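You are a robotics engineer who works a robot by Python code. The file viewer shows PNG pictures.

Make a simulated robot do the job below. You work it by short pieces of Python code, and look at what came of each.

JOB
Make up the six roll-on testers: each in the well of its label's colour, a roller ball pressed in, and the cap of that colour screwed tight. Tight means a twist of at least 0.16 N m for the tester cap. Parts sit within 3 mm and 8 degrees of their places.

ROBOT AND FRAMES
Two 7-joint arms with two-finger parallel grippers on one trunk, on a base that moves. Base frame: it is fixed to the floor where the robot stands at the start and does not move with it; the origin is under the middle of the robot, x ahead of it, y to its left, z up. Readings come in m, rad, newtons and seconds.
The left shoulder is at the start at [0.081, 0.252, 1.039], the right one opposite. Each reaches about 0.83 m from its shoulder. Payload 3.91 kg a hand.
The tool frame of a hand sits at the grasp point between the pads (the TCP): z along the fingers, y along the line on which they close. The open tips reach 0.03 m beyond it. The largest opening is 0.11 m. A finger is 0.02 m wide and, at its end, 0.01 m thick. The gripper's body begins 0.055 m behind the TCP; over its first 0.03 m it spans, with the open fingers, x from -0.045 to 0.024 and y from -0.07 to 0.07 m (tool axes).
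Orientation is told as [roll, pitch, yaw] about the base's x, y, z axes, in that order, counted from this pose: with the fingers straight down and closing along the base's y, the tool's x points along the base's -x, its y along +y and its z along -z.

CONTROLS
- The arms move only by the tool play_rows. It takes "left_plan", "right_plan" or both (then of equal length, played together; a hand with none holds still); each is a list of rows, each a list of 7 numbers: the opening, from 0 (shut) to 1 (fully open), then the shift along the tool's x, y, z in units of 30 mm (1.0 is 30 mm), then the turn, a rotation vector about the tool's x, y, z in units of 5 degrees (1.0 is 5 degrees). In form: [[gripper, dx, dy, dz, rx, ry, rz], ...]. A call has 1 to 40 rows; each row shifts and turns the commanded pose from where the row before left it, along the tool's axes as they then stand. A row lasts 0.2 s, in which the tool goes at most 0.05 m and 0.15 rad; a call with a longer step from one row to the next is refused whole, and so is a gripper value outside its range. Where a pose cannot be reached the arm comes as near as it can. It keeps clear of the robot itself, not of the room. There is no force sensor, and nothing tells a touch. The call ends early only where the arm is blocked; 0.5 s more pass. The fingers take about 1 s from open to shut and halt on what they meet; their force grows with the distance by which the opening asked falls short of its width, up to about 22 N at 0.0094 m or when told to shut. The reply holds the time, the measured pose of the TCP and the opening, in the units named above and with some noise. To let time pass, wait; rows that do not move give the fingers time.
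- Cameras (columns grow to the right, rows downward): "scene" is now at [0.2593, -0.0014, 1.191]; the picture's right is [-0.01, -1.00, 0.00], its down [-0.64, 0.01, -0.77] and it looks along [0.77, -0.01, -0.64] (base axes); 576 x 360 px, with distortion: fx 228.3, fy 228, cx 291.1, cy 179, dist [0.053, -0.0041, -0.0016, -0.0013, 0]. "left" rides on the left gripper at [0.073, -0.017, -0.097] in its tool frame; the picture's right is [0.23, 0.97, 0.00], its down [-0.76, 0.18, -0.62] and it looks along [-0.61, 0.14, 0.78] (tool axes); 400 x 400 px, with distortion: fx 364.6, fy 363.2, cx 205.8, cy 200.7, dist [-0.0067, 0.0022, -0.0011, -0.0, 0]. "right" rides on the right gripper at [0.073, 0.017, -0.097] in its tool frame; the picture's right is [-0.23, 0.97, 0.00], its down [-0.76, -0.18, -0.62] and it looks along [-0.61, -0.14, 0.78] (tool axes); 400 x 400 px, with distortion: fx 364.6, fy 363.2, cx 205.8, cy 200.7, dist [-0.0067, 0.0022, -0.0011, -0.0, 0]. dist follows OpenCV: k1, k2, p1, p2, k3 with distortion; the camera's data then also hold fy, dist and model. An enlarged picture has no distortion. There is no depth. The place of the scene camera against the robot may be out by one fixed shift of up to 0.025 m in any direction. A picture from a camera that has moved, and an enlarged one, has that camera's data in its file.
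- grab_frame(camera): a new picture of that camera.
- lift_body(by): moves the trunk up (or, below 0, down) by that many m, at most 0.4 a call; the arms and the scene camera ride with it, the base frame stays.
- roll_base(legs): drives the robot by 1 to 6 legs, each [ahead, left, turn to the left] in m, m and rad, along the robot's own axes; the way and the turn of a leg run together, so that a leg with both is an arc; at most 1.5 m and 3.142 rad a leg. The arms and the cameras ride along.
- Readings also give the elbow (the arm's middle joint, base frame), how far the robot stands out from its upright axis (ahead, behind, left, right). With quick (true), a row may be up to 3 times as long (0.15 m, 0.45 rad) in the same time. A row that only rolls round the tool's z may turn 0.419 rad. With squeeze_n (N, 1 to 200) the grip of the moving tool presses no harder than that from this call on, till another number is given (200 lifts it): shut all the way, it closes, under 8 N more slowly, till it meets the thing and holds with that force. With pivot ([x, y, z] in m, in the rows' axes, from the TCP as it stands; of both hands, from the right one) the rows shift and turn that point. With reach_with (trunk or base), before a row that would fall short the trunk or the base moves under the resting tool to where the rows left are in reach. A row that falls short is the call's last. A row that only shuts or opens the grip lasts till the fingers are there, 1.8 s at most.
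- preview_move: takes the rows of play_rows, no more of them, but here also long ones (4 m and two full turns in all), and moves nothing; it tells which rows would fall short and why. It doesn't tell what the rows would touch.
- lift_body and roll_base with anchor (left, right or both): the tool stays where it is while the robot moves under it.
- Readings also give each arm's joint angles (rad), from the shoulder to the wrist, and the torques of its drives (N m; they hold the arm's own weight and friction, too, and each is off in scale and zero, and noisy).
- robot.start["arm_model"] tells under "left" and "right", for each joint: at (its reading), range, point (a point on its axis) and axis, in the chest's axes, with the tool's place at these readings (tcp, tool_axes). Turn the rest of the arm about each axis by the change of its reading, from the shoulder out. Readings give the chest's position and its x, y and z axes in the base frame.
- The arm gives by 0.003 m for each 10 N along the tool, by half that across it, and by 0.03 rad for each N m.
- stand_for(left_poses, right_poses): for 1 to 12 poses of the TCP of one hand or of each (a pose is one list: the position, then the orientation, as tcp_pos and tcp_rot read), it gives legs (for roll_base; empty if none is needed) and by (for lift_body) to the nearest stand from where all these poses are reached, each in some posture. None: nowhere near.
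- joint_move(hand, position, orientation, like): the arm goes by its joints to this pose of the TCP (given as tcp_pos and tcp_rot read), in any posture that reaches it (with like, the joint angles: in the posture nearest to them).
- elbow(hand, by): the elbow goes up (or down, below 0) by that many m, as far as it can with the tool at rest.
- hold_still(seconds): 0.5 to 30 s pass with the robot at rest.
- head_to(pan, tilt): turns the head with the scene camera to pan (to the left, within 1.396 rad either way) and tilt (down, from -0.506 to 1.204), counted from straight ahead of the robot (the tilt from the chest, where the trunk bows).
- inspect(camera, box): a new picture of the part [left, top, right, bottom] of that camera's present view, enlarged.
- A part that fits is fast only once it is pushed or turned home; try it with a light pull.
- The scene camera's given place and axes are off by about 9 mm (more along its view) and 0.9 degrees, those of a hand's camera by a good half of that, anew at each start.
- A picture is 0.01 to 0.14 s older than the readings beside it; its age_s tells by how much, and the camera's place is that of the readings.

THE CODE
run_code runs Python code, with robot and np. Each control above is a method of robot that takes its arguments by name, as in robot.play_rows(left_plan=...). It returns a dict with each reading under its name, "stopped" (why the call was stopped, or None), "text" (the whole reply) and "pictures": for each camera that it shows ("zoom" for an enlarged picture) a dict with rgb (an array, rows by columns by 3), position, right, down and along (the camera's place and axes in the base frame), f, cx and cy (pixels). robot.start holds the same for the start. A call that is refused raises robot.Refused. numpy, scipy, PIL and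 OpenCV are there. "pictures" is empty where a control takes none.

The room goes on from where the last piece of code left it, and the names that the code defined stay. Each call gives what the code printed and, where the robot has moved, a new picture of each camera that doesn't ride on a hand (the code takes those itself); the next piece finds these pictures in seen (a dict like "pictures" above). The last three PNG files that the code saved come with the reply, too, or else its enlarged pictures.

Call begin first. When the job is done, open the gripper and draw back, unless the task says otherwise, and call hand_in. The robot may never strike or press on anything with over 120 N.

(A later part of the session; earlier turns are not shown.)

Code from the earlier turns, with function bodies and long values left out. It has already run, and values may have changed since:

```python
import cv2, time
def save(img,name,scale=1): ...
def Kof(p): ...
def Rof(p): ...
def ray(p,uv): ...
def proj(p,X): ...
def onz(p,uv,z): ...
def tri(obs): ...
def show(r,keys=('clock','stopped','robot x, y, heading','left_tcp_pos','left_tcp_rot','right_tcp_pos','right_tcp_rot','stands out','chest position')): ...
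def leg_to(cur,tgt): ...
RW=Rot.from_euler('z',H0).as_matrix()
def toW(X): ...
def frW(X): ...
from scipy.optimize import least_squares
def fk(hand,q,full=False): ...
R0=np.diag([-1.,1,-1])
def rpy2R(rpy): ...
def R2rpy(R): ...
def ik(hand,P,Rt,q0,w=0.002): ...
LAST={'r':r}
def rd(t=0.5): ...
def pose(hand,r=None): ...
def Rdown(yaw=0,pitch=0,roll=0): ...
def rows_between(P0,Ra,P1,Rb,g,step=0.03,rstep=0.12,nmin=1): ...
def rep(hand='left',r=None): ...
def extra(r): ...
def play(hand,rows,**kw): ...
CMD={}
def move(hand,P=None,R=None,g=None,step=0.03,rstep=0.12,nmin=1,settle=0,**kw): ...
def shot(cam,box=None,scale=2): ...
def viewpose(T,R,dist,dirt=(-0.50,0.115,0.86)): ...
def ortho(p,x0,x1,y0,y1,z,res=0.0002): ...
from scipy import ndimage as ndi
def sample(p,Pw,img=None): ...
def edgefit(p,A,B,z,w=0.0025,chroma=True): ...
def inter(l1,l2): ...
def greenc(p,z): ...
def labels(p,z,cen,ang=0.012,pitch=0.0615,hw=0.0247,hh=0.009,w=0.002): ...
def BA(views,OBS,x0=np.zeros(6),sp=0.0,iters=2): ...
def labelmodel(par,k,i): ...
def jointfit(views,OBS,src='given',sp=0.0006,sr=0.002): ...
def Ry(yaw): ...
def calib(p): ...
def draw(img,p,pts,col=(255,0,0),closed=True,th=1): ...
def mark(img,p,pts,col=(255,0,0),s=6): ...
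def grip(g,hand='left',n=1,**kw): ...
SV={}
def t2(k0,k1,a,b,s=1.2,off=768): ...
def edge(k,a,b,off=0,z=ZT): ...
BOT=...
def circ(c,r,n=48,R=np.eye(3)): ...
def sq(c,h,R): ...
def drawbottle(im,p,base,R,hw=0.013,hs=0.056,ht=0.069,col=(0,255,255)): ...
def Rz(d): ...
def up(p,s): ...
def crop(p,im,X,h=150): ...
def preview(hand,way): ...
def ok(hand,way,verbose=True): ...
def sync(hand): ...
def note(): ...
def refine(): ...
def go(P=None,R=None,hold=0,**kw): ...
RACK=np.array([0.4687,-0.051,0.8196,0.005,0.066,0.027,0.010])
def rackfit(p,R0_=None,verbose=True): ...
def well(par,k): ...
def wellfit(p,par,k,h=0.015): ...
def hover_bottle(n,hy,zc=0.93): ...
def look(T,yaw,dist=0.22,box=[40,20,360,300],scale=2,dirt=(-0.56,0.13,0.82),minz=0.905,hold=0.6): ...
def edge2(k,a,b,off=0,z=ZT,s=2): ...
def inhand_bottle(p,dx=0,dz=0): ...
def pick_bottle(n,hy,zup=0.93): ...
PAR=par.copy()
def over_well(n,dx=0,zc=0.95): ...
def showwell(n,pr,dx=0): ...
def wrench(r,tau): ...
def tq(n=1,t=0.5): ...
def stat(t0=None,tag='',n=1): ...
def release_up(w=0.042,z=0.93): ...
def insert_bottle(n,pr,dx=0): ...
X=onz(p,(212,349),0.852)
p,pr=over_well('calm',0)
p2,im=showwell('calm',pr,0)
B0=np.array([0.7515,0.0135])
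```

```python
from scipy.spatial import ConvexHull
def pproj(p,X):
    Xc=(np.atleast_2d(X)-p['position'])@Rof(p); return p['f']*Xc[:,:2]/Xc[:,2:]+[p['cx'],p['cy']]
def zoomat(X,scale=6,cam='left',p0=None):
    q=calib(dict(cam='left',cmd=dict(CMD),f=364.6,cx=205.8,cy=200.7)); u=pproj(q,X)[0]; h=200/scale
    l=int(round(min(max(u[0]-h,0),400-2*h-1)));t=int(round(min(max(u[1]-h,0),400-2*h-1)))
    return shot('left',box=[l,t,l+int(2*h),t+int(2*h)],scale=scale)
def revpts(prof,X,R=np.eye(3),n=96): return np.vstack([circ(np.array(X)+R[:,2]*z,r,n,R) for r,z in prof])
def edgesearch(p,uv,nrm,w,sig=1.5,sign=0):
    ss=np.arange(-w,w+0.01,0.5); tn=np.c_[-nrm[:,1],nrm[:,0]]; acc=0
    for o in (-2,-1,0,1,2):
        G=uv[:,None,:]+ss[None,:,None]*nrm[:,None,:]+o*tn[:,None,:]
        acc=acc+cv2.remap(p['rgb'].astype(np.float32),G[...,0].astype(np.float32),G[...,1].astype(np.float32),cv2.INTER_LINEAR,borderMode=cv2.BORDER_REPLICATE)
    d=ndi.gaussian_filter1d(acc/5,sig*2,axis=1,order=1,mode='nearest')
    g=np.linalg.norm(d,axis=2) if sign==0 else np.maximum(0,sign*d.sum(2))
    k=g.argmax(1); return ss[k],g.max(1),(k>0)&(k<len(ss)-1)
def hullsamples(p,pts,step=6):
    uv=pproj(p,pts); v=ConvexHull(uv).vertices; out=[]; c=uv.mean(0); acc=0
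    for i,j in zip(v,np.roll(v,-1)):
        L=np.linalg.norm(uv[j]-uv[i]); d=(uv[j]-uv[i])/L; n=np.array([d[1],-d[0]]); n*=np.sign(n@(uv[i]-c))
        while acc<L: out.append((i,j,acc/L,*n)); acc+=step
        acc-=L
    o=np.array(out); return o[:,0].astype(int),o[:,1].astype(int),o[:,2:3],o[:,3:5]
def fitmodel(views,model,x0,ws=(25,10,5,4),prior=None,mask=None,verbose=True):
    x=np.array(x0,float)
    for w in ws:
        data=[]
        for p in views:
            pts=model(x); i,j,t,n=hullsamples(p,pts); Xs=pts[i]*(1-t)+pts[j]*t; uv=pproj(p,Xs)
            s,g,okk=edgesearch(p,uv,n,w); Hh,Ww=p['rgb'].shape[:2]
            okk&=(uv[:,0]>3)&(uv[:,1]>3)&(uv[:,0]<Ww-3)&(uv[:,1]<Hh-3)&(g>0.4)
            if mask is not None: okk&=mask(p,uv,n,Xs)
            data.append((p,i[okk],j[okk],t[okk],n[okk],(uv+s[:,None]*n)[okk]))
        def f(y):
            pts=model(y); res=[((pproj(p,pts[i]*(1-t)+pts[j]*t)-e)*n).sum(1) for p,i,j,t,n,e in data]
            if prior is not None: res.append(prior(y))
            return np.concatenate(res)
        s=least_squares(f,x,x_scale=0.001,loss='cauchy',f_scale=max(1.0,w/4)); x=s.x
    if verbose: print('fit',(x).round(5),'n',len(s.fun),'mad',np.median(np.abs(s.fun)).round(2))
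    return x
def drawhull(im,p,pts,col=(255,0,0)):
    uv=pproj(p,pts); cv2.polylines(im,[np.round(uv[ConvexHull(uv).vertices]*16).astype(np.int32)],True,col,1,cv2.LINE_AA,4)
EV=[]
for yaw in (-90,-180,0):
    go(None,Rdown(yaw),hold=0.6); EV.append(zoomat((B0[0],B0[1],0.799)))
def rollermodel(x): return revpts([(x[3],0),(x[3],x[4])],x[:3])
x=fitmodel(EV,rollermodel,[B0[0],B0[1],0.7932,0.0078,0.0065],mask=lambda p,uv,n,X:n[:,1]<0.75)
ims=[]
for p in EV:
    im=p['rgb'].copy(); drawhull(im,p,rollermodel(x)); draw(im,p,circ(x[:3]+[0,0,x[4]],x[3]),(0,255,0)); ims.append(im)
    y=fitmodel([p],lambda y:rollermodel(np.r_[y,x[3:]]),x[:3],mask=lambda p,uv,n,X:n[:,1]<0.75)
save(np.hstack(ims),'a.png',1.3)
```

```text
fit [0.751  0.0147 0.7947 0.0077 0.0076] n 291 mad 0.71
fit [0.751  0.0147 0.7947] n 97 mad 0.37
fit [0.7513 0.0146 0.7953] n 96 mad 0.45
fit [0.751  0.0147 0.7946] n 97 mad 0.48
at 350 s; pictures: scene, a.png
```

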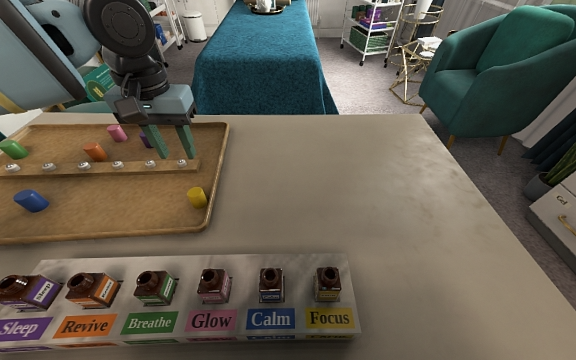

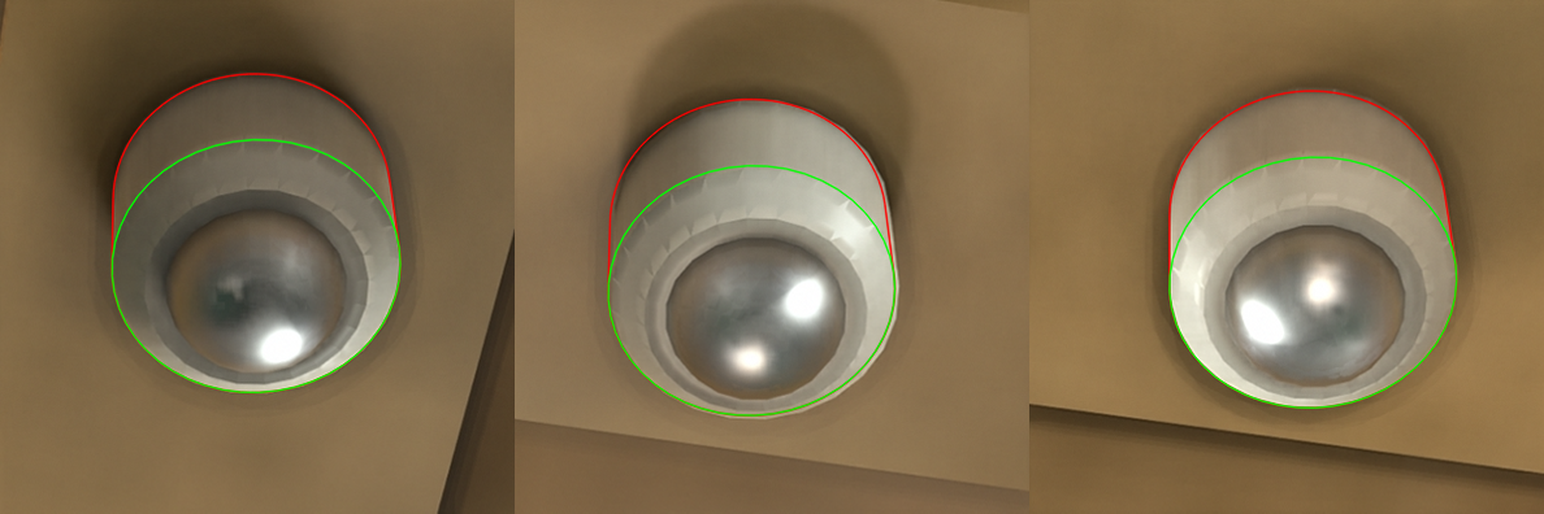

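```python
np.set_printoptions(precision=5)
RR,RH=x[3],x[4]; print(x)
RZ=0.0292   # collar's underside, along the tool from the TCP
def pick_roller(X):
    grip(0.028/0.11)
    go((X[0],X[1],X[2]+RZ+0.012),Rdown(0),step=0.01); t0,_=stat(tag='above')
    go((X[0],X[1],X[2]+RZ),step=0.004); t,_=stat(t0,'down')
    assert wrench(LAST['r'],t-t0)[2]<5
    grip(0.0,squeeze_n=20); t,_=stat(t0,'shut')
    w=LAST['r']['left_grip_width']; assert 0.011<w<0.018,w
    go((X[0],X[1],X[2]+RZ+0.003),step=0.001); stat(t0,'up3')
    go((X[0],X[1],X[2]+RZ+0.014),step=0.002); go((X[0],X[1],X[2]+RZ+0.04),step=0.015); stat(t0,'out')
pick_roller(x[:3])
P,R=CMD['left']; p=zoomat(P+R@[0,0,RZ],5); im=p['rgb'].copy(); drawhull(im,p,rollermodel(np.r_[P+R@[0,0,RZ],RR,RH])); save(im,'a.png',2)
q=calib(dict(cam='scene',gpos=toW(seen['scene']['position']),gR=RW.T@Rof(seen['scene']),f=228.3,cx=291.1,cy=179.)); u=pproj(q,P+R@[0,0,RZ])[0]; print(u)
z=robot.inspect(camera='scene',box=[int(u[0])-48,int(u[1])-25,int(u[0])+48,int(u[1])+35])['pictures']['zoom']; save(z['rgb'],'b.png',2)
```

```text
[0.75099 0.01467 0.79469 0.00775 0.00762]
above zc 0.8359 err mm [ 0.4 -0.8 -0.3] rot [ 0.1  0.1 -0.2] w 0.0275 t7 -0.020
down zc 0.8239 err mm [ 0.8 -0.8 -0.5] rot [-0.  -0.1 -0.2] w 0.0276 t7 -0.050 F [ 5.6 -1.6  2.4]
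shut zc 0.8239 err mm [ 0.4 -0.7 -0.3] rot [-0.  -0.1 -0.2] w 0.0142 t7 -0.020 F [ 3.  -0.4  2.4]
up3 zc 0.8269 err mm [-0.4  0.5  0.6] rot [-0.  -0.1 -0.2] w 0.0142 t7 -0.020 F [ 1.6 -0.7 -0.4]
out zc 0.8639 err mm [-2.4  1.  -0.9] rot [-0.  -0.1 -0.2] w 0.0142 t7 -0.010 F [ 0.1  0.4 -0.3]
[187.03499 156.66231]
at 359 s; pictures: scene, a.png, b.png
```

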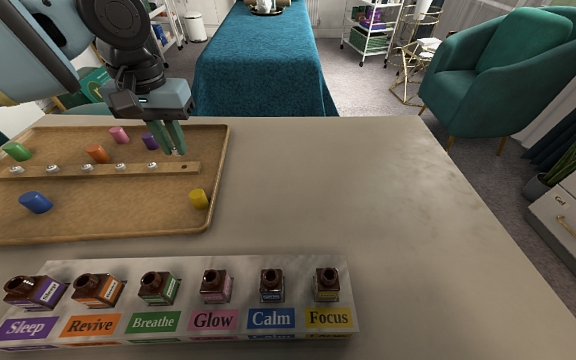

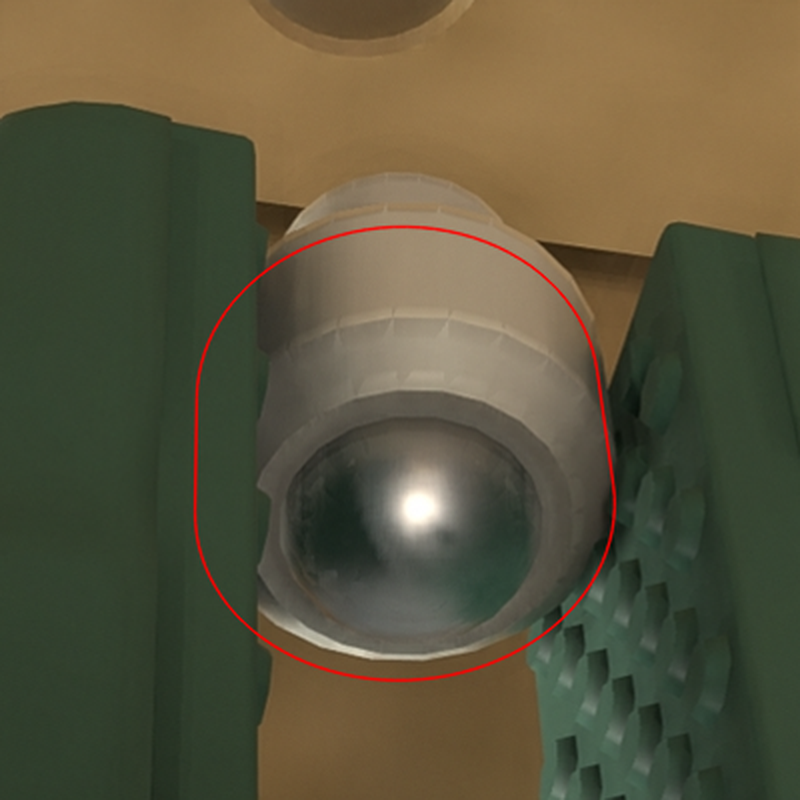

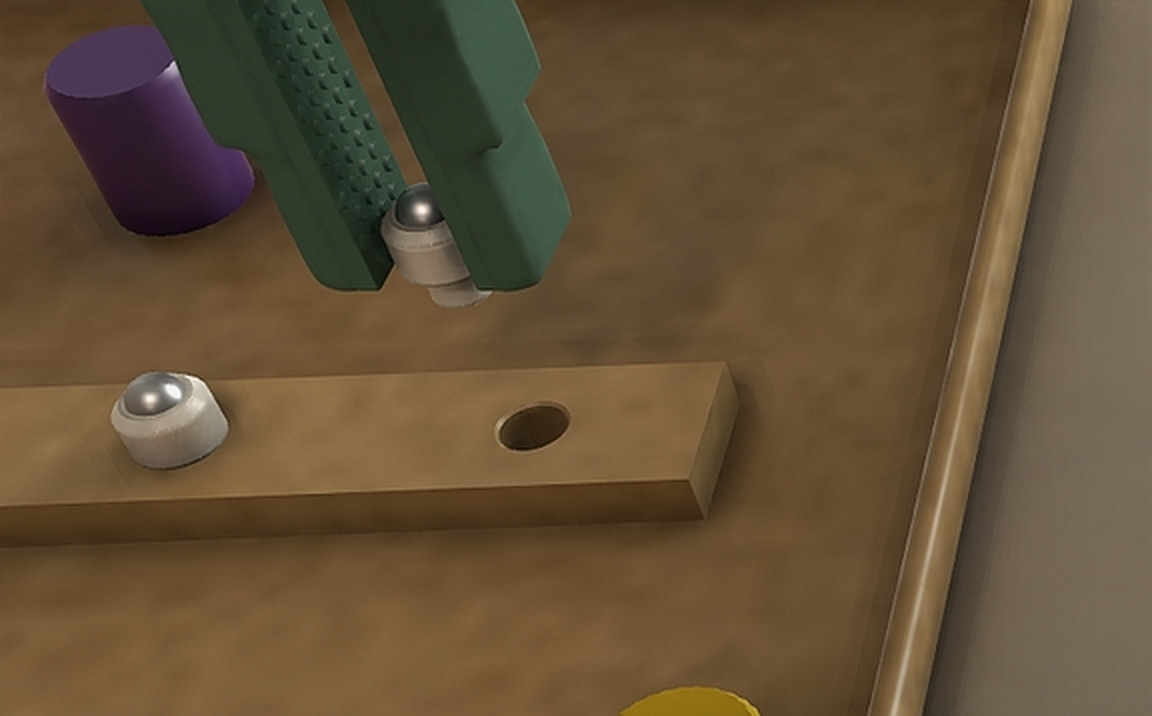

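```python
X0=x[:3].copy()
ring=fitmodel(EV,lambda y:circ(np.r_[y[0],y[1],X0[2]+y[2]],y[3],96),[X0[0],X0[1],0.0095,0.0059],ws=(8,4,3),mask=lambda p,uv,n,X:n[:,1]<0.5)
ims=[]
for q in EV:
    im=q['rgb'].copy(); draw(im,q,circ(np.r_[ring[:2],X0[2]+ring[2]],ring[3])); ims.append(im[:400,:396])
def inhand_roller(p,z,zprior=0.0003):
    P,R=p['cmd']['left']; Ru=R@R0
    m=lambda y:revpts([(RR,0),(RR,RH)],P+R@y,Ru)
    y=fitmodel([p],m,[0,0,z],ws=(16,6,3),mask=lambda p,uv,n,X:(np.abs(n[:,0])<0.4)&(n[:,1]>0),prior=lambda y:[(y[2]-z)/1e-5,y[1]/2e-5],verbose=False)
    y=fitmodel([p],lambda y:circ(P+R@y+Ru[:,2]*ring[2],ring[3],96,Ru),y,ws=(6,3,3),mask=lambda p,uv,n,X:(n[:,1]<0.3)&(n[:,0]>-0.8),prior=lambda y:[(y[2]-z)/1e-5])
    im=p['rgb'].copy(); drawhull(im,p,m(y)); draw(im,p,circ(P+R@y+Ru[:,2]*ring[2],ring[3],96,Ru),(0,255,0))
    return y,im
yh,im=inhand_roller(p,0.030); ims.append(cv2.resize(im,(400,400))[:ims[0].shape[0]]); save(np.hstack(ims),'a.png')
w=well(PAR,0); ZN=0.044
go(np.r_[CMD['left'][0][:2],0.925]); go((w[0],w[1],0.925),Rdown(0),hold=0.7); rep()
pl=shot('left',box=[10,0,398,200],scale=2); pr=rackfit(pl)
N=well(pr,0)+[0,0,ZN]; pn=zoomat(N); im=pn['rgb'].copy(); draw(im,pn,circ(N,0.008)); draw(im,pn,circ(N,0.0055)); save(im,'b.png',2)
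```

```text
fit [0.75091 0.01465 0.00973 0.00596] n 161 mad 0.49
fit [0.00045 0.00006 0.03   ] n 35 mad 0.04
left P [0.49739 0.08007 0.9254 ] rpy [ 0.   -0.06 -0.17] w 0.0142 q [2.306, 1.173, -1.302, 2.34, 1.874, -1.806, 1.21] t 362.5
rack 2 [ 0.46952 -0.0508   0.81871  0.00845] rms 0.02
at 362 s; pictures: scene, a.png, b.png
```

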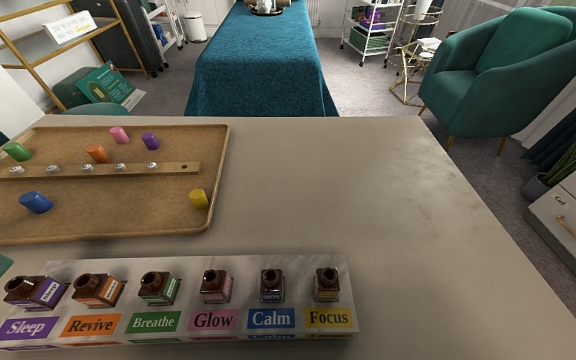

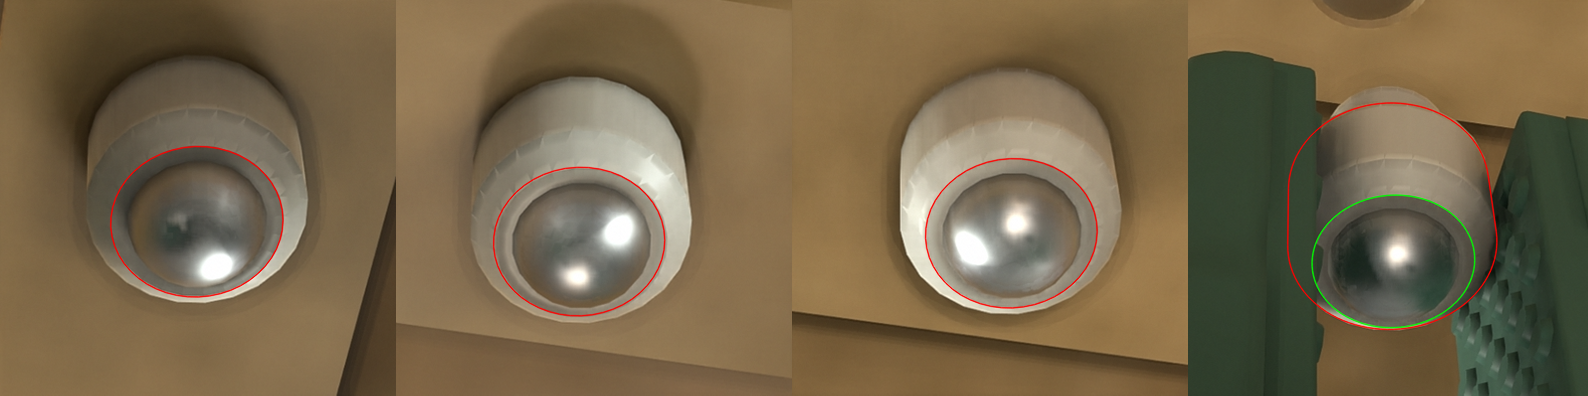

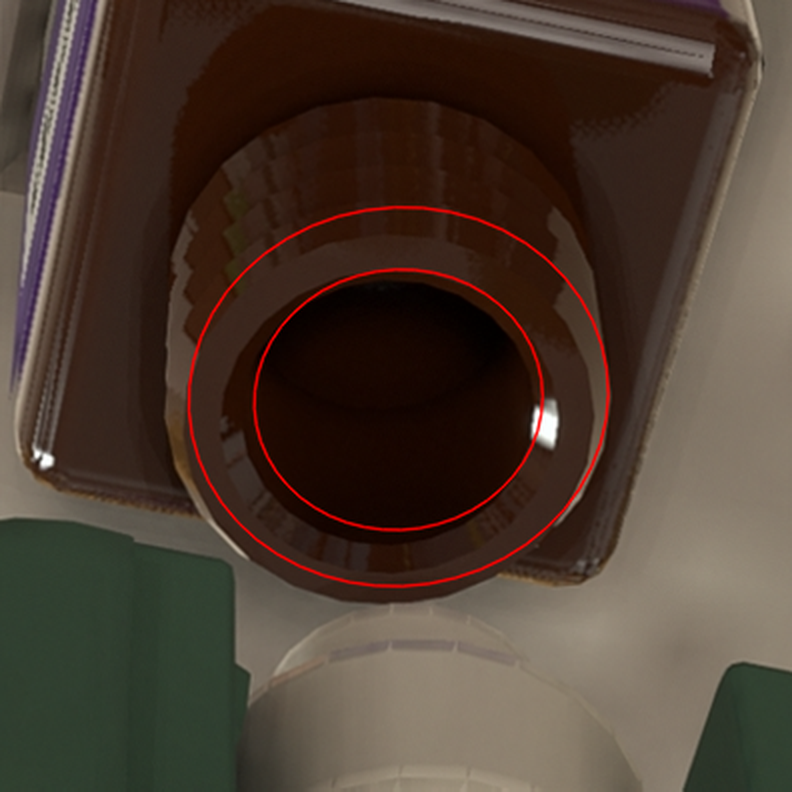

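```python
def fitmulti(views,model,x0,ws=(25,10,5,4),prior=None,mask=None,verbose=True,gmin=0.15):
    x=np.array(x0,float)
    for w in ws:
        data=[]
        for p in views:
            for m,pts in enumerate(model(x)):
                i,j,t,n=hullsamples(p,pts); Xs=pts[i]*(1-t)+pts[j]*t; uv=pproj(p,Xs)
                s,g,okk=edgesearch(p,uv,n,w); Hh,Ww=p['rgb'].shape[:2]
                okk&=(uv[:,0]>3)&(uv[:,1]>3)&(uv[:,0]<Ww-3)&(uv[:,1]<Hh-3)&(g>gmin)
                if mask is not None: okk&=mask(p,uv,n,m)
                data.append((p,m,i[okk],j[okk],t[okk],n[okk],(uv+s[:,None]*n)[okk]))
        def f(y):
            M=model(y); res=[((pproj(p,M[m][i]*(1-t)+M[m][j]*t)-e)*n).sum(1) for p,m,i,j,t,n,e in data]
            if prior is not None: res.append(prior(y))
            return np.concatenate(res)
        s=least_squares(f,x,x_scale=0.001,loss='cauchy',f_scale=max(1.0,w/4)); x=s.x
    if verbose: print('fit',(x).round(5),'n',len(s.fun),'mad',np.median(np.abs(s.fun)).round(2))
    return x
def bright(p,gam=0.6):
    return (255*(p['rgb']/255.)**gam).astype(np.uint8)
NV=[]
go((w[0],w[1],0.93),Rdown(-180),hold=0.7); NV.append(zoomat(N))
go((w[0],w[1],0.93),Rdown(-90),hold=0.7); NV.append(zoomat(N))
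go((w[0],w[1],0.93),Rdown(0),hold=0.7); NV.append(zoomat(N))
save(np.hstack([bright(q) for q in NV]),'a.png',1.3)
```

```text
at 377 s; pictures: scene, a.png
```

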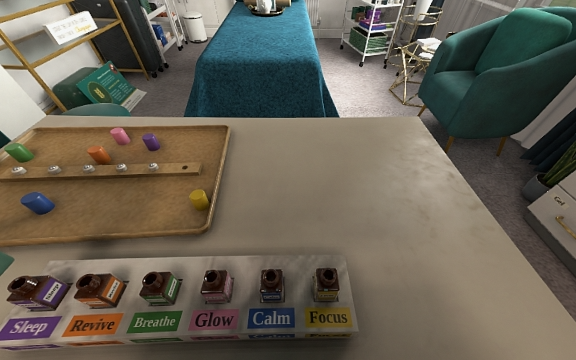

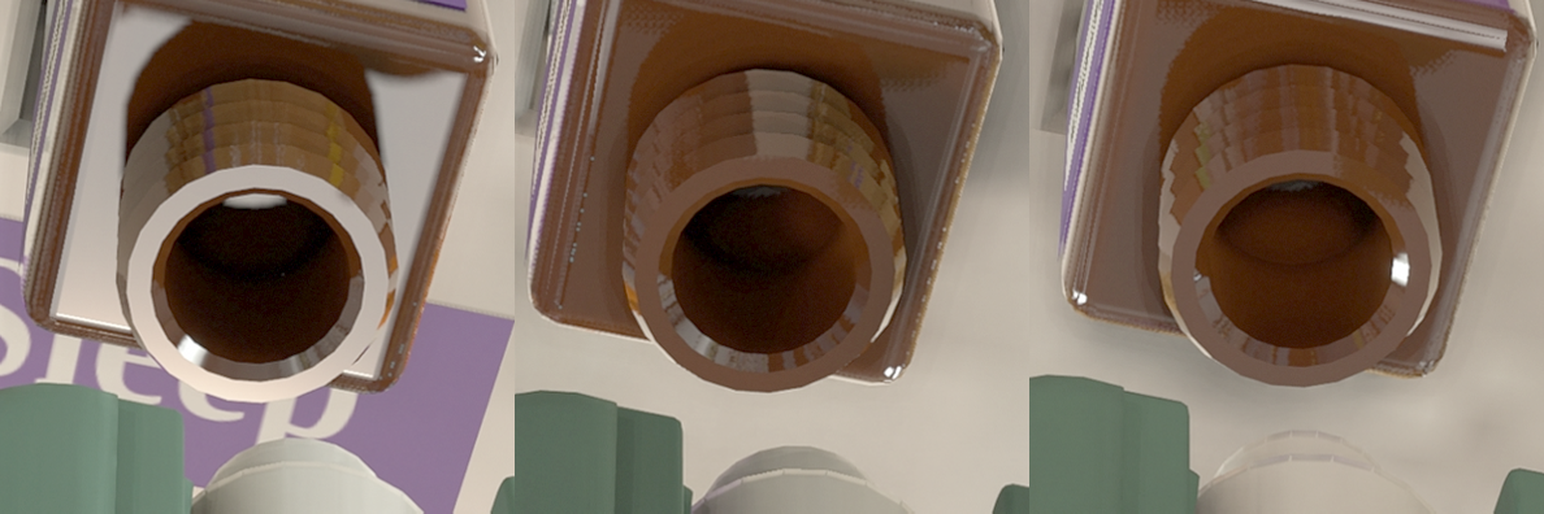

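```python
Xn,e=tri([(NV[0],(258/1.3,283/1.3)),(NV[1],((764-514.8)/1.3,274/1.3)),(NV[2],((1301-1029.6)/1.3,267/1.3))]); print(Xn,e)
def gam(p):
    q=dict(p); q['rgb']=bright(p); return q
neckm=lambda y:[circ(y[:3],y[3],96),circ(y[:3],y[4],96)]
def neckmask(p,uv,n,m): return (n[:,1]>0.6)|(n[:,1]<-0.2) if m==0 else np.ones(len(n),bool)
yn=fitmulti([gam(q) for q in NV],neckm,np.r_[Xn,0.0078,0.0063],ws=(6,4,3),mask=neckmask)
ims=[]
for q in NV:
    y=fitmulti([gam(q)],lambda y:neckm(np.r_[y,yn[3:]]),yn[:3],ws=(6,4,3),mask=neckmask)
    y2=fitmulti([gam(q)],lambda y:neckm(np.r_[y,yn[2:]]),yn[:2],ws=(6,4,3),mask=neckmask)
    im=bright(q).copy()
    for c in neckm(np.r_[y2,yn[2:]]): draw(im,q,c,(0,255,0))
    ims.append(im)
save(np.hstack(ims),'a.png',1.3)
```

```text
[0.49869 0.08141 0.86492] [0.0002, 0.0002, 0.0003]
fit [0.49876 0.08133 0.86527 0.00775 0.00631] n 463 mad 0.6
fit [0.49886 0.08135 0.86543] n 158 mad 0.04
fit [0.49879 0.08132] n 158 mad 0.03
fit [0.49867 0.08101 0.86481] n 159 mad 0.49
fit [0.4986  0.08122] n 160 mad 0.48
fit [0.49891 0.08175 0.86496] n 158 mad 0.48
fit [0.49877 0.0817 ] n 159 mad 0.48
at 377 s; pictures: a.png
```

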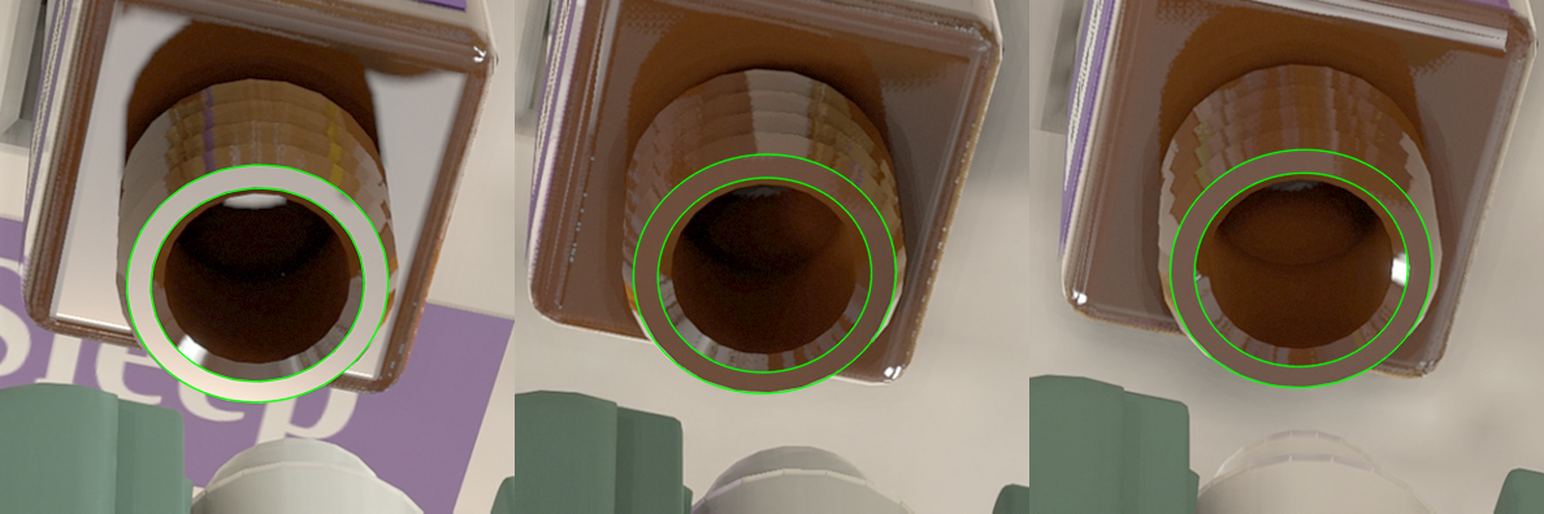

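```python
NR1,NR2=yn[3],yn[4]
Nk=np.array([0.4988,0.0817,0.8651])
R=Rdown(0); tgt=Nk-R@yh
go(tgt+[0,0,0.016],R,step=0.005); go(tgt+[0,0,0.011],step=0.002); t0,_=stat(tag='above',n=3)
pa=zoomat(Nk+[0,0,0.006],5)
for h in (0.008,0.007,0.006,0.005,0.004,0.003,0.002,0.001,0.0,-0.001,-0.002):
    go(tgt+[0,0,h],step=0.001); t,e=stat(t0,f'h={h}',n=2)
    if wrench(LAST['r'],t-t0)[2]>9: break
pb=zoomat(Nk+[0,0,0.003],5)
save(np.hstack([bright(pa),bright(pb)]),'a.png',1.8)
```

```text
above zc 0.9061 err mm [-0.1 -0.3 -1. ] rot [ 0.2  0.1 -0.3] w 0.0142 t7 -0.020
h=0.008 zc 0.9031 err mm [-1.6  0.5  0.7] rot [ 0.2  0.1 -0.3] w 0.0142 t7 -0.025 F [ 0.4 -0.1  0.4]
h=0.007 zc 0.9021 err mm [ 0.5 -0.1 -0.7] rot [ 0.2  0.1 -0.3] w 0.0142 t7 -0.030 F [ 0.4 -0.2  0.3]
h=0.006 zc 0.9011 err mm [-0.2 -1.4  0.1] rot [ 0.2  0.1 -0.3] w 0.0142 t7 -0.015 F [ 0.9 -1.   0.3]
h=0.005 zc 0.9001 err mm [ 0.6 -0.9 -0.2] rot [ 0.2  0.1 -0.3] w 0.0142 t7 -0.025 F [ 0.7 -0.8  0.3]
h=0.004 zc 0.8991 err mm [-0.6 -0.6  0.6] rot [ 0.2  0.1 -0.3] w 0.0142 t7 -0.015 F [ 0.9 -1.2  0.5]
h=0.003 zc 0.8981 err mm [-0.3 -0.7 -1.1] rot [ 0.2  0.1 -0.3] w 0.0142 t7 -0.015 F [ 1.2 -0.6  0.5]
h=0.002 zc 0.8971 err mm [-0.4 -0.4 -0.9] rot [ 0.2  0.1 -0.3] w 0.0142 t7 -0.020 F [ 1.5 -1.2  0.7]
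h=0.001 zc 0.8961 err mm [-0.9 -0.8 -1. ] rot [ 0.2  0.1 -0.3] w 0.0142 t7 -0.050 F [ 1.8 -1.4  0.7]
h=0.0 zc 0.8951 err mm [-0.8 -1.  -0.6] rot [ 0.2 -0.  -0.3] w 0.0142 t7 -0.030 F [ 2.8 -1.7  2.1]
h=-0.001 zc 0.8941 err mm [-0.8 -1.   0.4] rot [ 0.2 -0.  -0.3] w 0.0142 t7 -0.030 F [ 1.7 -0.2  3.2]
h=-0.002 zc 0.8931 err mm [-0.6 -1.   1.4] rot [ 0.2 -0.1 -0.3] w 0.0142 t7 -0.030 F [ 1.7 -0.1  6.5]
at 398 s; pictures: scene, a.png
```

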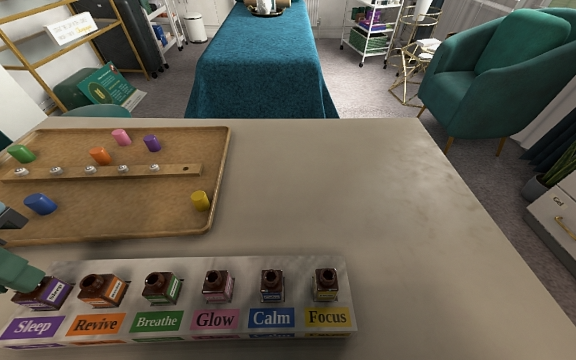

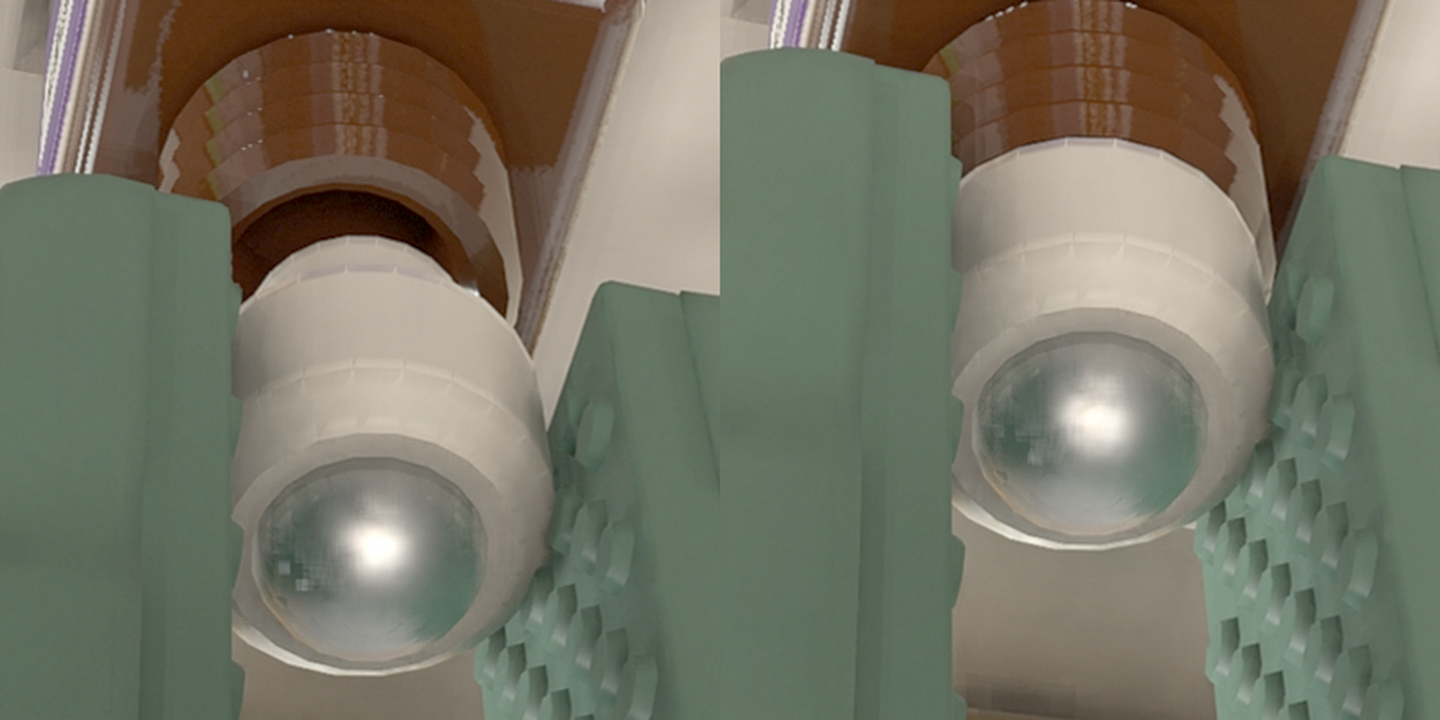

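```python
def neckshift(tag=''):
    p=zoomat(CMD['left'][0]+CMD['left'][1]@[0,0,0.03],5); return p
for h in (-0.003,-0.004,-0.005,-0.006,-0.007):
    go(tgt+[0,0,h],step=0.001); t,e=stat(t0,f'h={h}',n=2)
    if wrench(LAST['r'],t-t0)[2]>24: break
pa=neckshift()
for h in (-0.002,0.0):
    go(tgt+[0,0,h],step=0.002); t,e=stat(t0,f'h={h}',n=2)
pb=neckshift()
go(tgt+[0,0,0.002],step=0.001); t,e=stat(t0,f'h=+2',n=2)
pc=neckshift()
go(tgt+[0,0,0.0],step=0.001)
save(np.hstack([bright(pa),bright(pb),bright(pc)]),'a.png',1.3)
```

```text
h=-0.003 zc 0.8921 err mm [-0.5 -1.1  2.4] rot [ 0.2 -0.1 -0.3] w 0.0142 t7 -0.025 F [1.  0.6 8.7]
h=-0.004 zc 0.8911 err mm [-0.4 -1.2  3.4] rot [ 0.2 -0.1 -0.3] w 0.0142 t7 -0.020 F [ 1.5  0.9 10.8]
h=-0.005 zc 0.8901 err mm [ 0.2 -0.6  5.2] rot [ 0.2 -0.1 -0.3] w 0.0142 t7 0.010 F [ 0.6  1.1 13.2]
h=-0.006 zc 0.8891 err mm [ 0.2 -0.7  6.2] rot [ 0.2 -0.2 -0.3] w 0.0142 t7 -0.025 F [ 0.8  1.  15.3]
h=-0.007 zc 0.8881 err mm [ 0.3 -0.7  7. ] rot [ 0.2 -0.2 -0.3] w 0.0142 t7 -0.030 F [ 0.9  1.  17.3]
h=-0.002 zc 0.8931 err mm [ 0.4 -0.7  2.1] rot [ 0.2 -0.1 -0.3] w 0.0142 t7 -0.025 F [1.7 0.  6.1]
h=0.0 zc 0.8951 err mm [ 0.3 -0.7  0.2] rot [ 0.1 -0.  -0.3] w 0.0142 t7 -0.045 F [ 1.6 -0.2  0.7]
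h=+2 zc 0.8971 err mm [ 0.3  0.1 -1.7] rot [ 0.1  0.1 -0.3] w 0.0142 t7 -0.040 F [ 1.   0.5 -0.4]
at 411 s; pictures: scene, a.png
```

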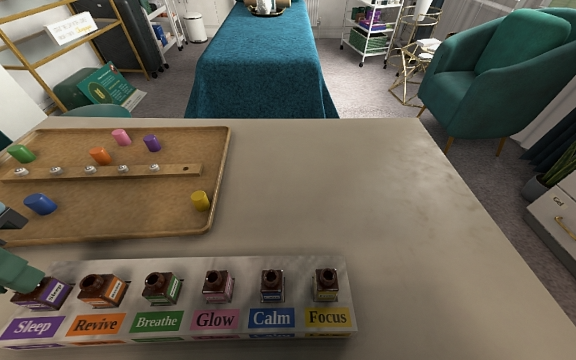

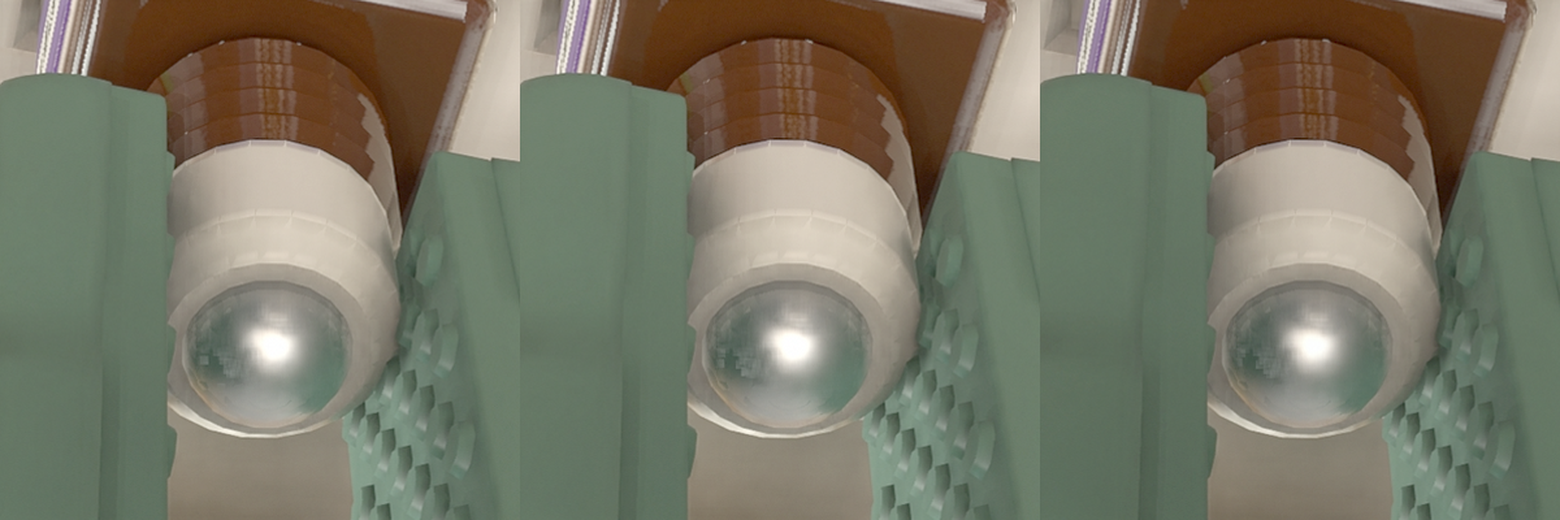

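```python
def pulltest(tgt,t0,h=0.005):
    go(tgt,step=0.002,hold=0.5); a=zoomat(CMD['left'][0]+CMD['left'][1]@[0,0,0.045],3)
    go(tgt+[0,0,h],step=0.0015); stat(t0,'pull',n=2); b=zoomat(CMD['left'][0]+CMD['left'][1]@[0,0,0.045],3)
    go(tgt+[0,0,-0.0015],step=0.0015); stat(t0,'back',n=2)
    return np.hstack([bright(a),bright(b)])
im=pulltest(tgt,t0); save(im,'a.png',1.6)
```

```text
pull zc 0.9001 err mm [-0.3 -0.1  0.3] rot [ 0.1  0.1 -0.3] w 0.0142 t7 -0.035 F [ 1.4 -0.3 -0. ]
back zc 0.8936 err mm [ 0.9 -1.3  1. ] rot [ 0.1 -0.  -0.3] w 0.0142 t7 -0.035 F [ 1.6 -1.1  3.2]
at 416 s; pictures: scene, a.png
```

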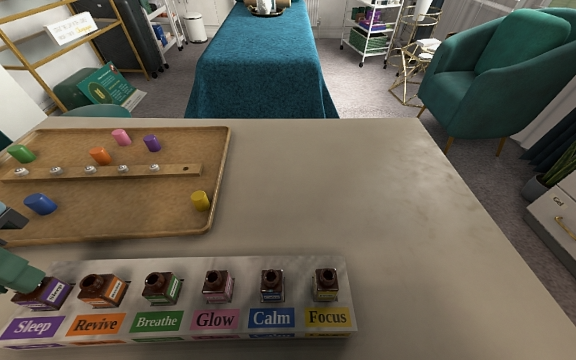

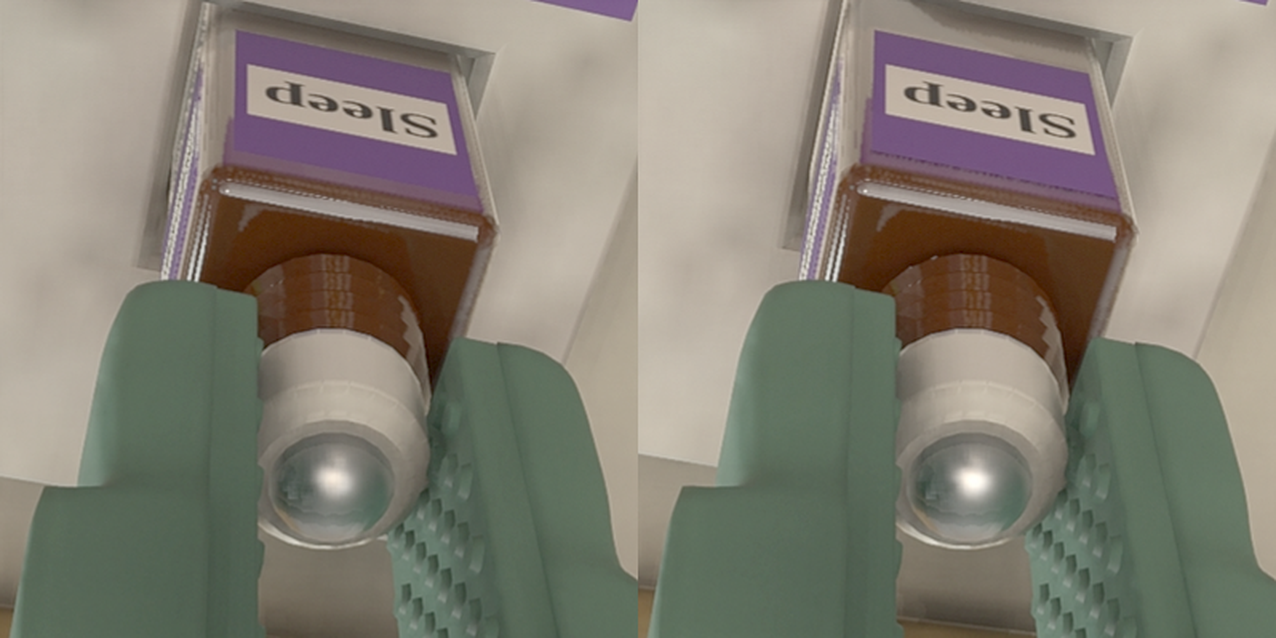

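```python
go(tgt+[0,0,-0.0003],step=0.001); release_up(0.028,0.925)
RZ=0.0308
ROL=[np.array([0.751-0.0033*k,0.0147+0.0599*k,0.7947]) for k in range(6)]
def find_roller(k):
    X=ROL[k]
    go((X[0],X[1],0.915),Rdown(0),g=0.036/0.11,step=0.035); go((X[0],X[1],0.848),step=0.02,hold=0.7)
    p=zoomat(X+[0,0,0.005])
    y=fitmodel([p],lambda y:rollermodel(np.r_[y,RR,RH]),X,ws=(40,20,8,4,3),mask=lambda p,uv,n,X:n[:,1]<0.75,prior=lambda y:[(y[2]-0.7947)/0.00008])
    im=p['rgb'].copy(); drawhull(im,p,rollermodel(np.r_[y,RR,RH])); return y,im
NECK={0:Nk.copy()}
def find_neck(k,zh=0.93):
    N=NECK.get(k,well(RACK,k)*[1,1,0]+[-0.0003,0,0.8651])
    go(np.r_[CMD['left'][0][:2],max(CMD['left'][0][2],zh)]); go((N[0],N[1],zh),Rdown(0),step=0.03,hold=0.7)
    p=zoomat(N); q=gam(p)
    best=None
    for dx in (-0.001,0,0.001):
      for dy in (-0.001,0,0.001):
        y=fitmulti([q],lambda y:neckm(np.r_[y,N[2],NR1,NR2]),N[:2]+[dx,dy],ws=(8,4,3),mask=neckmask,verbose=False)
        sc=0
        for c in neckm(np.r_[y,N[2],NR1,NR2]):
            i,j,t,n=hullsamples(q,c); s,g,_=edgesearch(q,pproj(q,c[i]*(1-t)+c[j]*t),n,1.5); sc+=np.mean(np.sqrt(g))
        if best is None or sc>best[0]: best=(sc,y)
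    y=fitmulti([q],lambda y:neckm(np.r_[y,NR1,NR2]),np.r_[best[1],N[2]],ws=(4,3),mask=neckmask,prior=lambda y:[(y[2]-0.8651)/0.00008])
    im=q['rgb'].copy()
    for c in neckm(np.r_[y,NR1,NR2]): draw(im,q,c,(0,255,0))
    return y,im
def row(ims,h=400): return np.hstack([cv2.resize(i,(int(i.shape[1]*h/i.shape[0]),h)) for i in ims])
X,im1=find_roller(1); save(im1,'a.png')
```

```text
fit [0.74753 0.07521 0.79468] n 98 mad 0.49
at 423 s; pictures: scene, a.png
```

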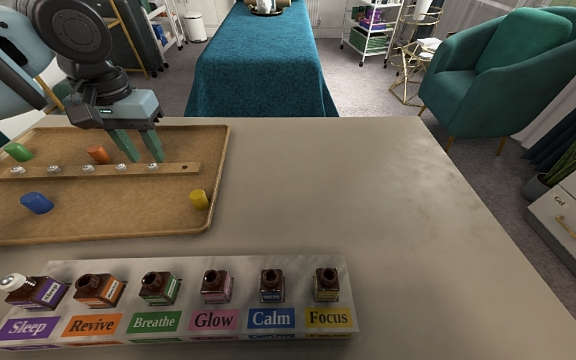

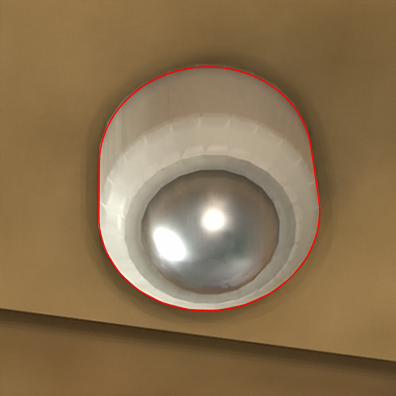

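```python
def pick_and_aim(X,k):
    pick_roller(X)
    P,R=CMD['left']; p=zoomat(P+R@[0,0,RZ],5); yh,im2=inhand_roller(p,RZ)
    Nk,im3=find_neck(k); NECK[k]=Nk
    return yh,Nk,[im2,im3]
yh,Nk,ims=pick_and_aim(X,1); save(row(ims),'a.png',1.3)
```

```text
above zc 0.8375 err mm [-0.6 -0.6 -1.4] rot [ 0.2 -0.1 -0.3] w 0.0283 t7 -0.030
down zc 0.8255 err mm [ 0.8 -1.5 -0.9] rot [ 0.2 -0.1 -0.3] w 0.0283 t7 -0.020 F [ 0.4 -0.2  0.1]
shut zc 0.8255 err mm [ 0.8 -1.4 -0.9] rot [ 0.2 -0.1 -0.3] w 0.0139 t7 -0.010 F [0.8 0.1 0. ]
up3 zc 0.8285 err mm [ 0.7 -1.1 -1.5] rot [ 0.2 -0.1 -0.3] w 0.0139 t7 -0.020 F [0.  0.4 0.2]
out zc 0.8655 err mm [ 0.5 -0.7 -1.6] rot [ 0.2 -0.1 -0.3] w 0.0139 t7 -0.010 F [-0.7  0.5 -0. ]
fit [-0.00035  0.00016  0.0308 ] n 36 mad 0.02
fit [0.49797 0.01616 0.86514] n 149 mad 1.35
at 436 s; pictures: scene, a.png
```

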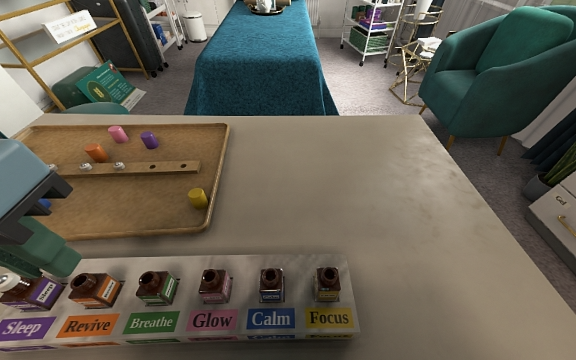

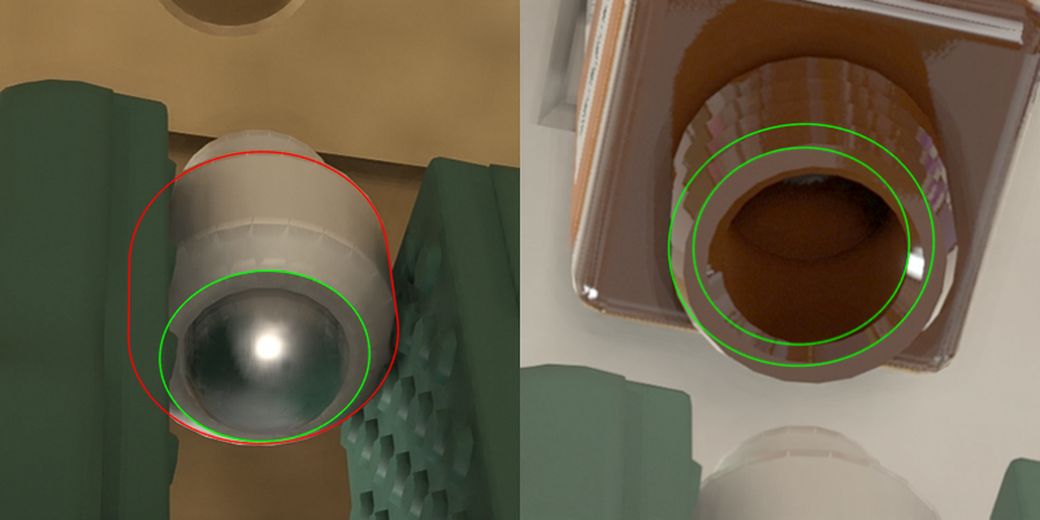

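```python
def neck_search(q,N):
    img=cv2.GaussianBlur(q['rgb'].astype(np.float32),(0,0),1.0)
    t=np.linspace(0,2*np.pi,72,endpoint=False); best=[]
    rs=np.array([NR2-0.00025,NR2+0.00025,(NR1+NR2)/2,NR1-0.00025,NR1+0.00025])
    base=np.stack([rs[:,None]*np.cos(t),rs[:,None]*np.sin(t),np.zeros((5,72))],-1)
    for dx in np.arange(-0.003,0.00301,0.00015):
        for dy in np.arange(-0.003,0.00301,0.00015):
            uv=pproj(q,(base+N+[dx,dy,0]).reshape(-1,3)).reshape(5,72,2).astype(np.float32)
            I=cv2.remap(img,uv[...,0],uv[...,1],cv2.INTER_LINEAR,borderMode=cv2.BORDER_REPLICATE)
            d=lambda a,b:np.minimum(np.linalg.norm(I[a]-I[b],axis=1),25).mean()
            best.append((d(0,1)+d(3,4)-1.5*(d(1,2)+d(2,3)),dx,dy))
    b=max(best); return N[:2]+b[1:]
def find_neck(k,zh=0.93):
    N=well(RACK,k)*[1,1,0]+[-0.0003,0,0.8651]
    if CMD['left'][0][2]<zh-0.001: go(np.r_[CMD['left'][0][:2],zh])
    go((N[0],N[1],zh),Rdown(0),step=0.03,hold=0.7)
    p=zoomat(N); q=gam(p)
    y=fitmulti([q],lambda y:neckm(np.r_[y,NR1,NR2]),np.r_[neck_search(q,N),N[2]],ws=(4,3),mask=neckmask,prior=lambda y:[(y[2]-0.8651)/0.00008])
    im=q['rgb'].copy()
    for c in neckm(np.r_[y,NR1,NR2]): draw(im,q,c,(0,255,0))
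    return y,im
Nk,im=find_neck(1); NECK[1]=Nk; save(im,'a.png',1.3)
```

```text
fit [0.49893 0.01726 0.86514] n 161 mad 0.48
at 437 s; pictures: scene, a.png
```

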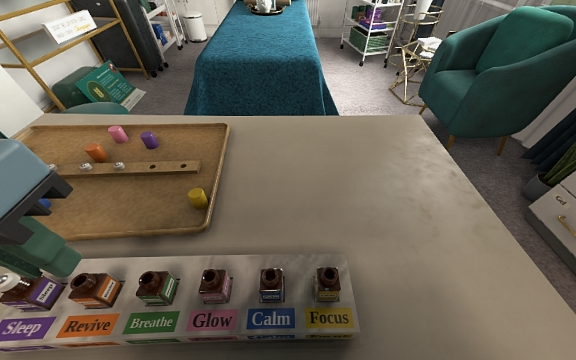

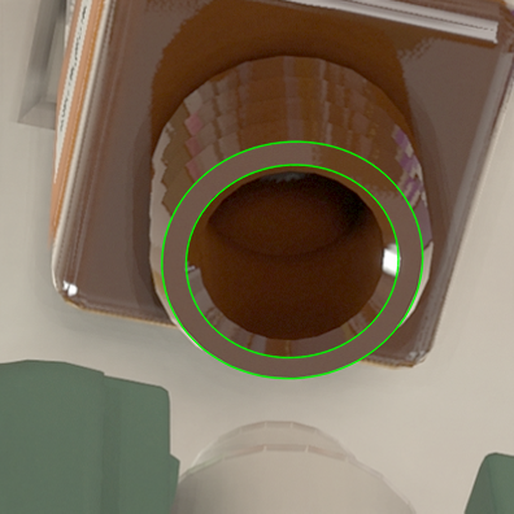

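```python
def seat_roller(Nk,yh):
    R=Rdown(0); tgt=Nk-R@yh
    go(tgt+[0,0,0.016],R,step=0.006); go(tgt+[0,0,0.011],step=0.0025); t0,_=stat(tag='above',n=2)
    for h in (0.007,0.005,0.002):
        go(tgt+[0,0,h],step=0.001); t,e=stat(t0,f'h={h}',n=1)
        if wrench(LAST['r'],t-t0)[2]>4.5: print('resisted'); return None,[bright(neckshift())]
    for h in (-0.001,-0.004,-0.007):
        go(tgt+[0,0,h],step=0.001); t,e=stat(t0,f'h={h}',n=2)
    im=pulltest(tgt,t0)
    go(tgt+[0,0,-0.0003],step=0.001)
    return tgt,[im]
tg,ims=seat_roller(Nk,yh); save(row(ims),'a.png',1.4)
```

```text
above zc 0.9069 err mm [ 0.2 -2.5 -0.2] rot [ 0.2 -0.1 -0.3] w 0.0139 t7 -0.025
h=0.007 zc 0.9029 err mm [ 1.1 -1.6  0.2] rot [ 0.2 -0.1 -0.3] w 0.0139 t7 0.020 F [ 1.1 -0.8 -0.5]
h=0.005 zc 0.9009 err mm [ 0.5 -0.6 -0.1] rot [ 0.2 -0.1 -0.3] w 0.0139 t7 -0.030 F [ 1.  -1.7 -0.1]
h=0.002 zc 0.8979 err mm [ 0.1 -0.8 -0.7] rot [ 0.2 -0.1 -0.3] w 0.0139 t7 -0.040 F [ 0.8 -0.8  0.3]
h=-0.001 zc 0.8949 err mm [ 1.4 -0.   0.6] rot [ 0.1 -0.1 -0.2] w 0.0139 t7 0.000 F [ 1.  -0.1  5.5]
h=-0.004 zc 0.8919 err mm [ 1.3 -0.2  3.1] rot [ 0.3 -0.1 -0.2] w 0.0143 t7 -0.025 F [ 1.1 -0.2 11.8]
h=-0.007 zc 0.8889 err mm [ 0.6 -1.   6.2] rot [-0.  -0.3 -0.2] w 0.0143 t7 -0.015 F [ 1.4 -2.4 16.6]
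pull zc 0.9009 err mm [ 0.5 -1.4 -1.4] rot [ 0.1 -0.1 -0.2] w 0.0143 t7 -0.010 F [ 0.8 -1.1 -0. ]
back zc 0.8944 err mm [ 0.4 -1.1 -0.1] rot [ 0.1 -0.2 -0.2] w 0.0143 t7 -0.020 F [ 0.5 -0.8  4.8]
at 456 s; pictures: scene, a.png
```

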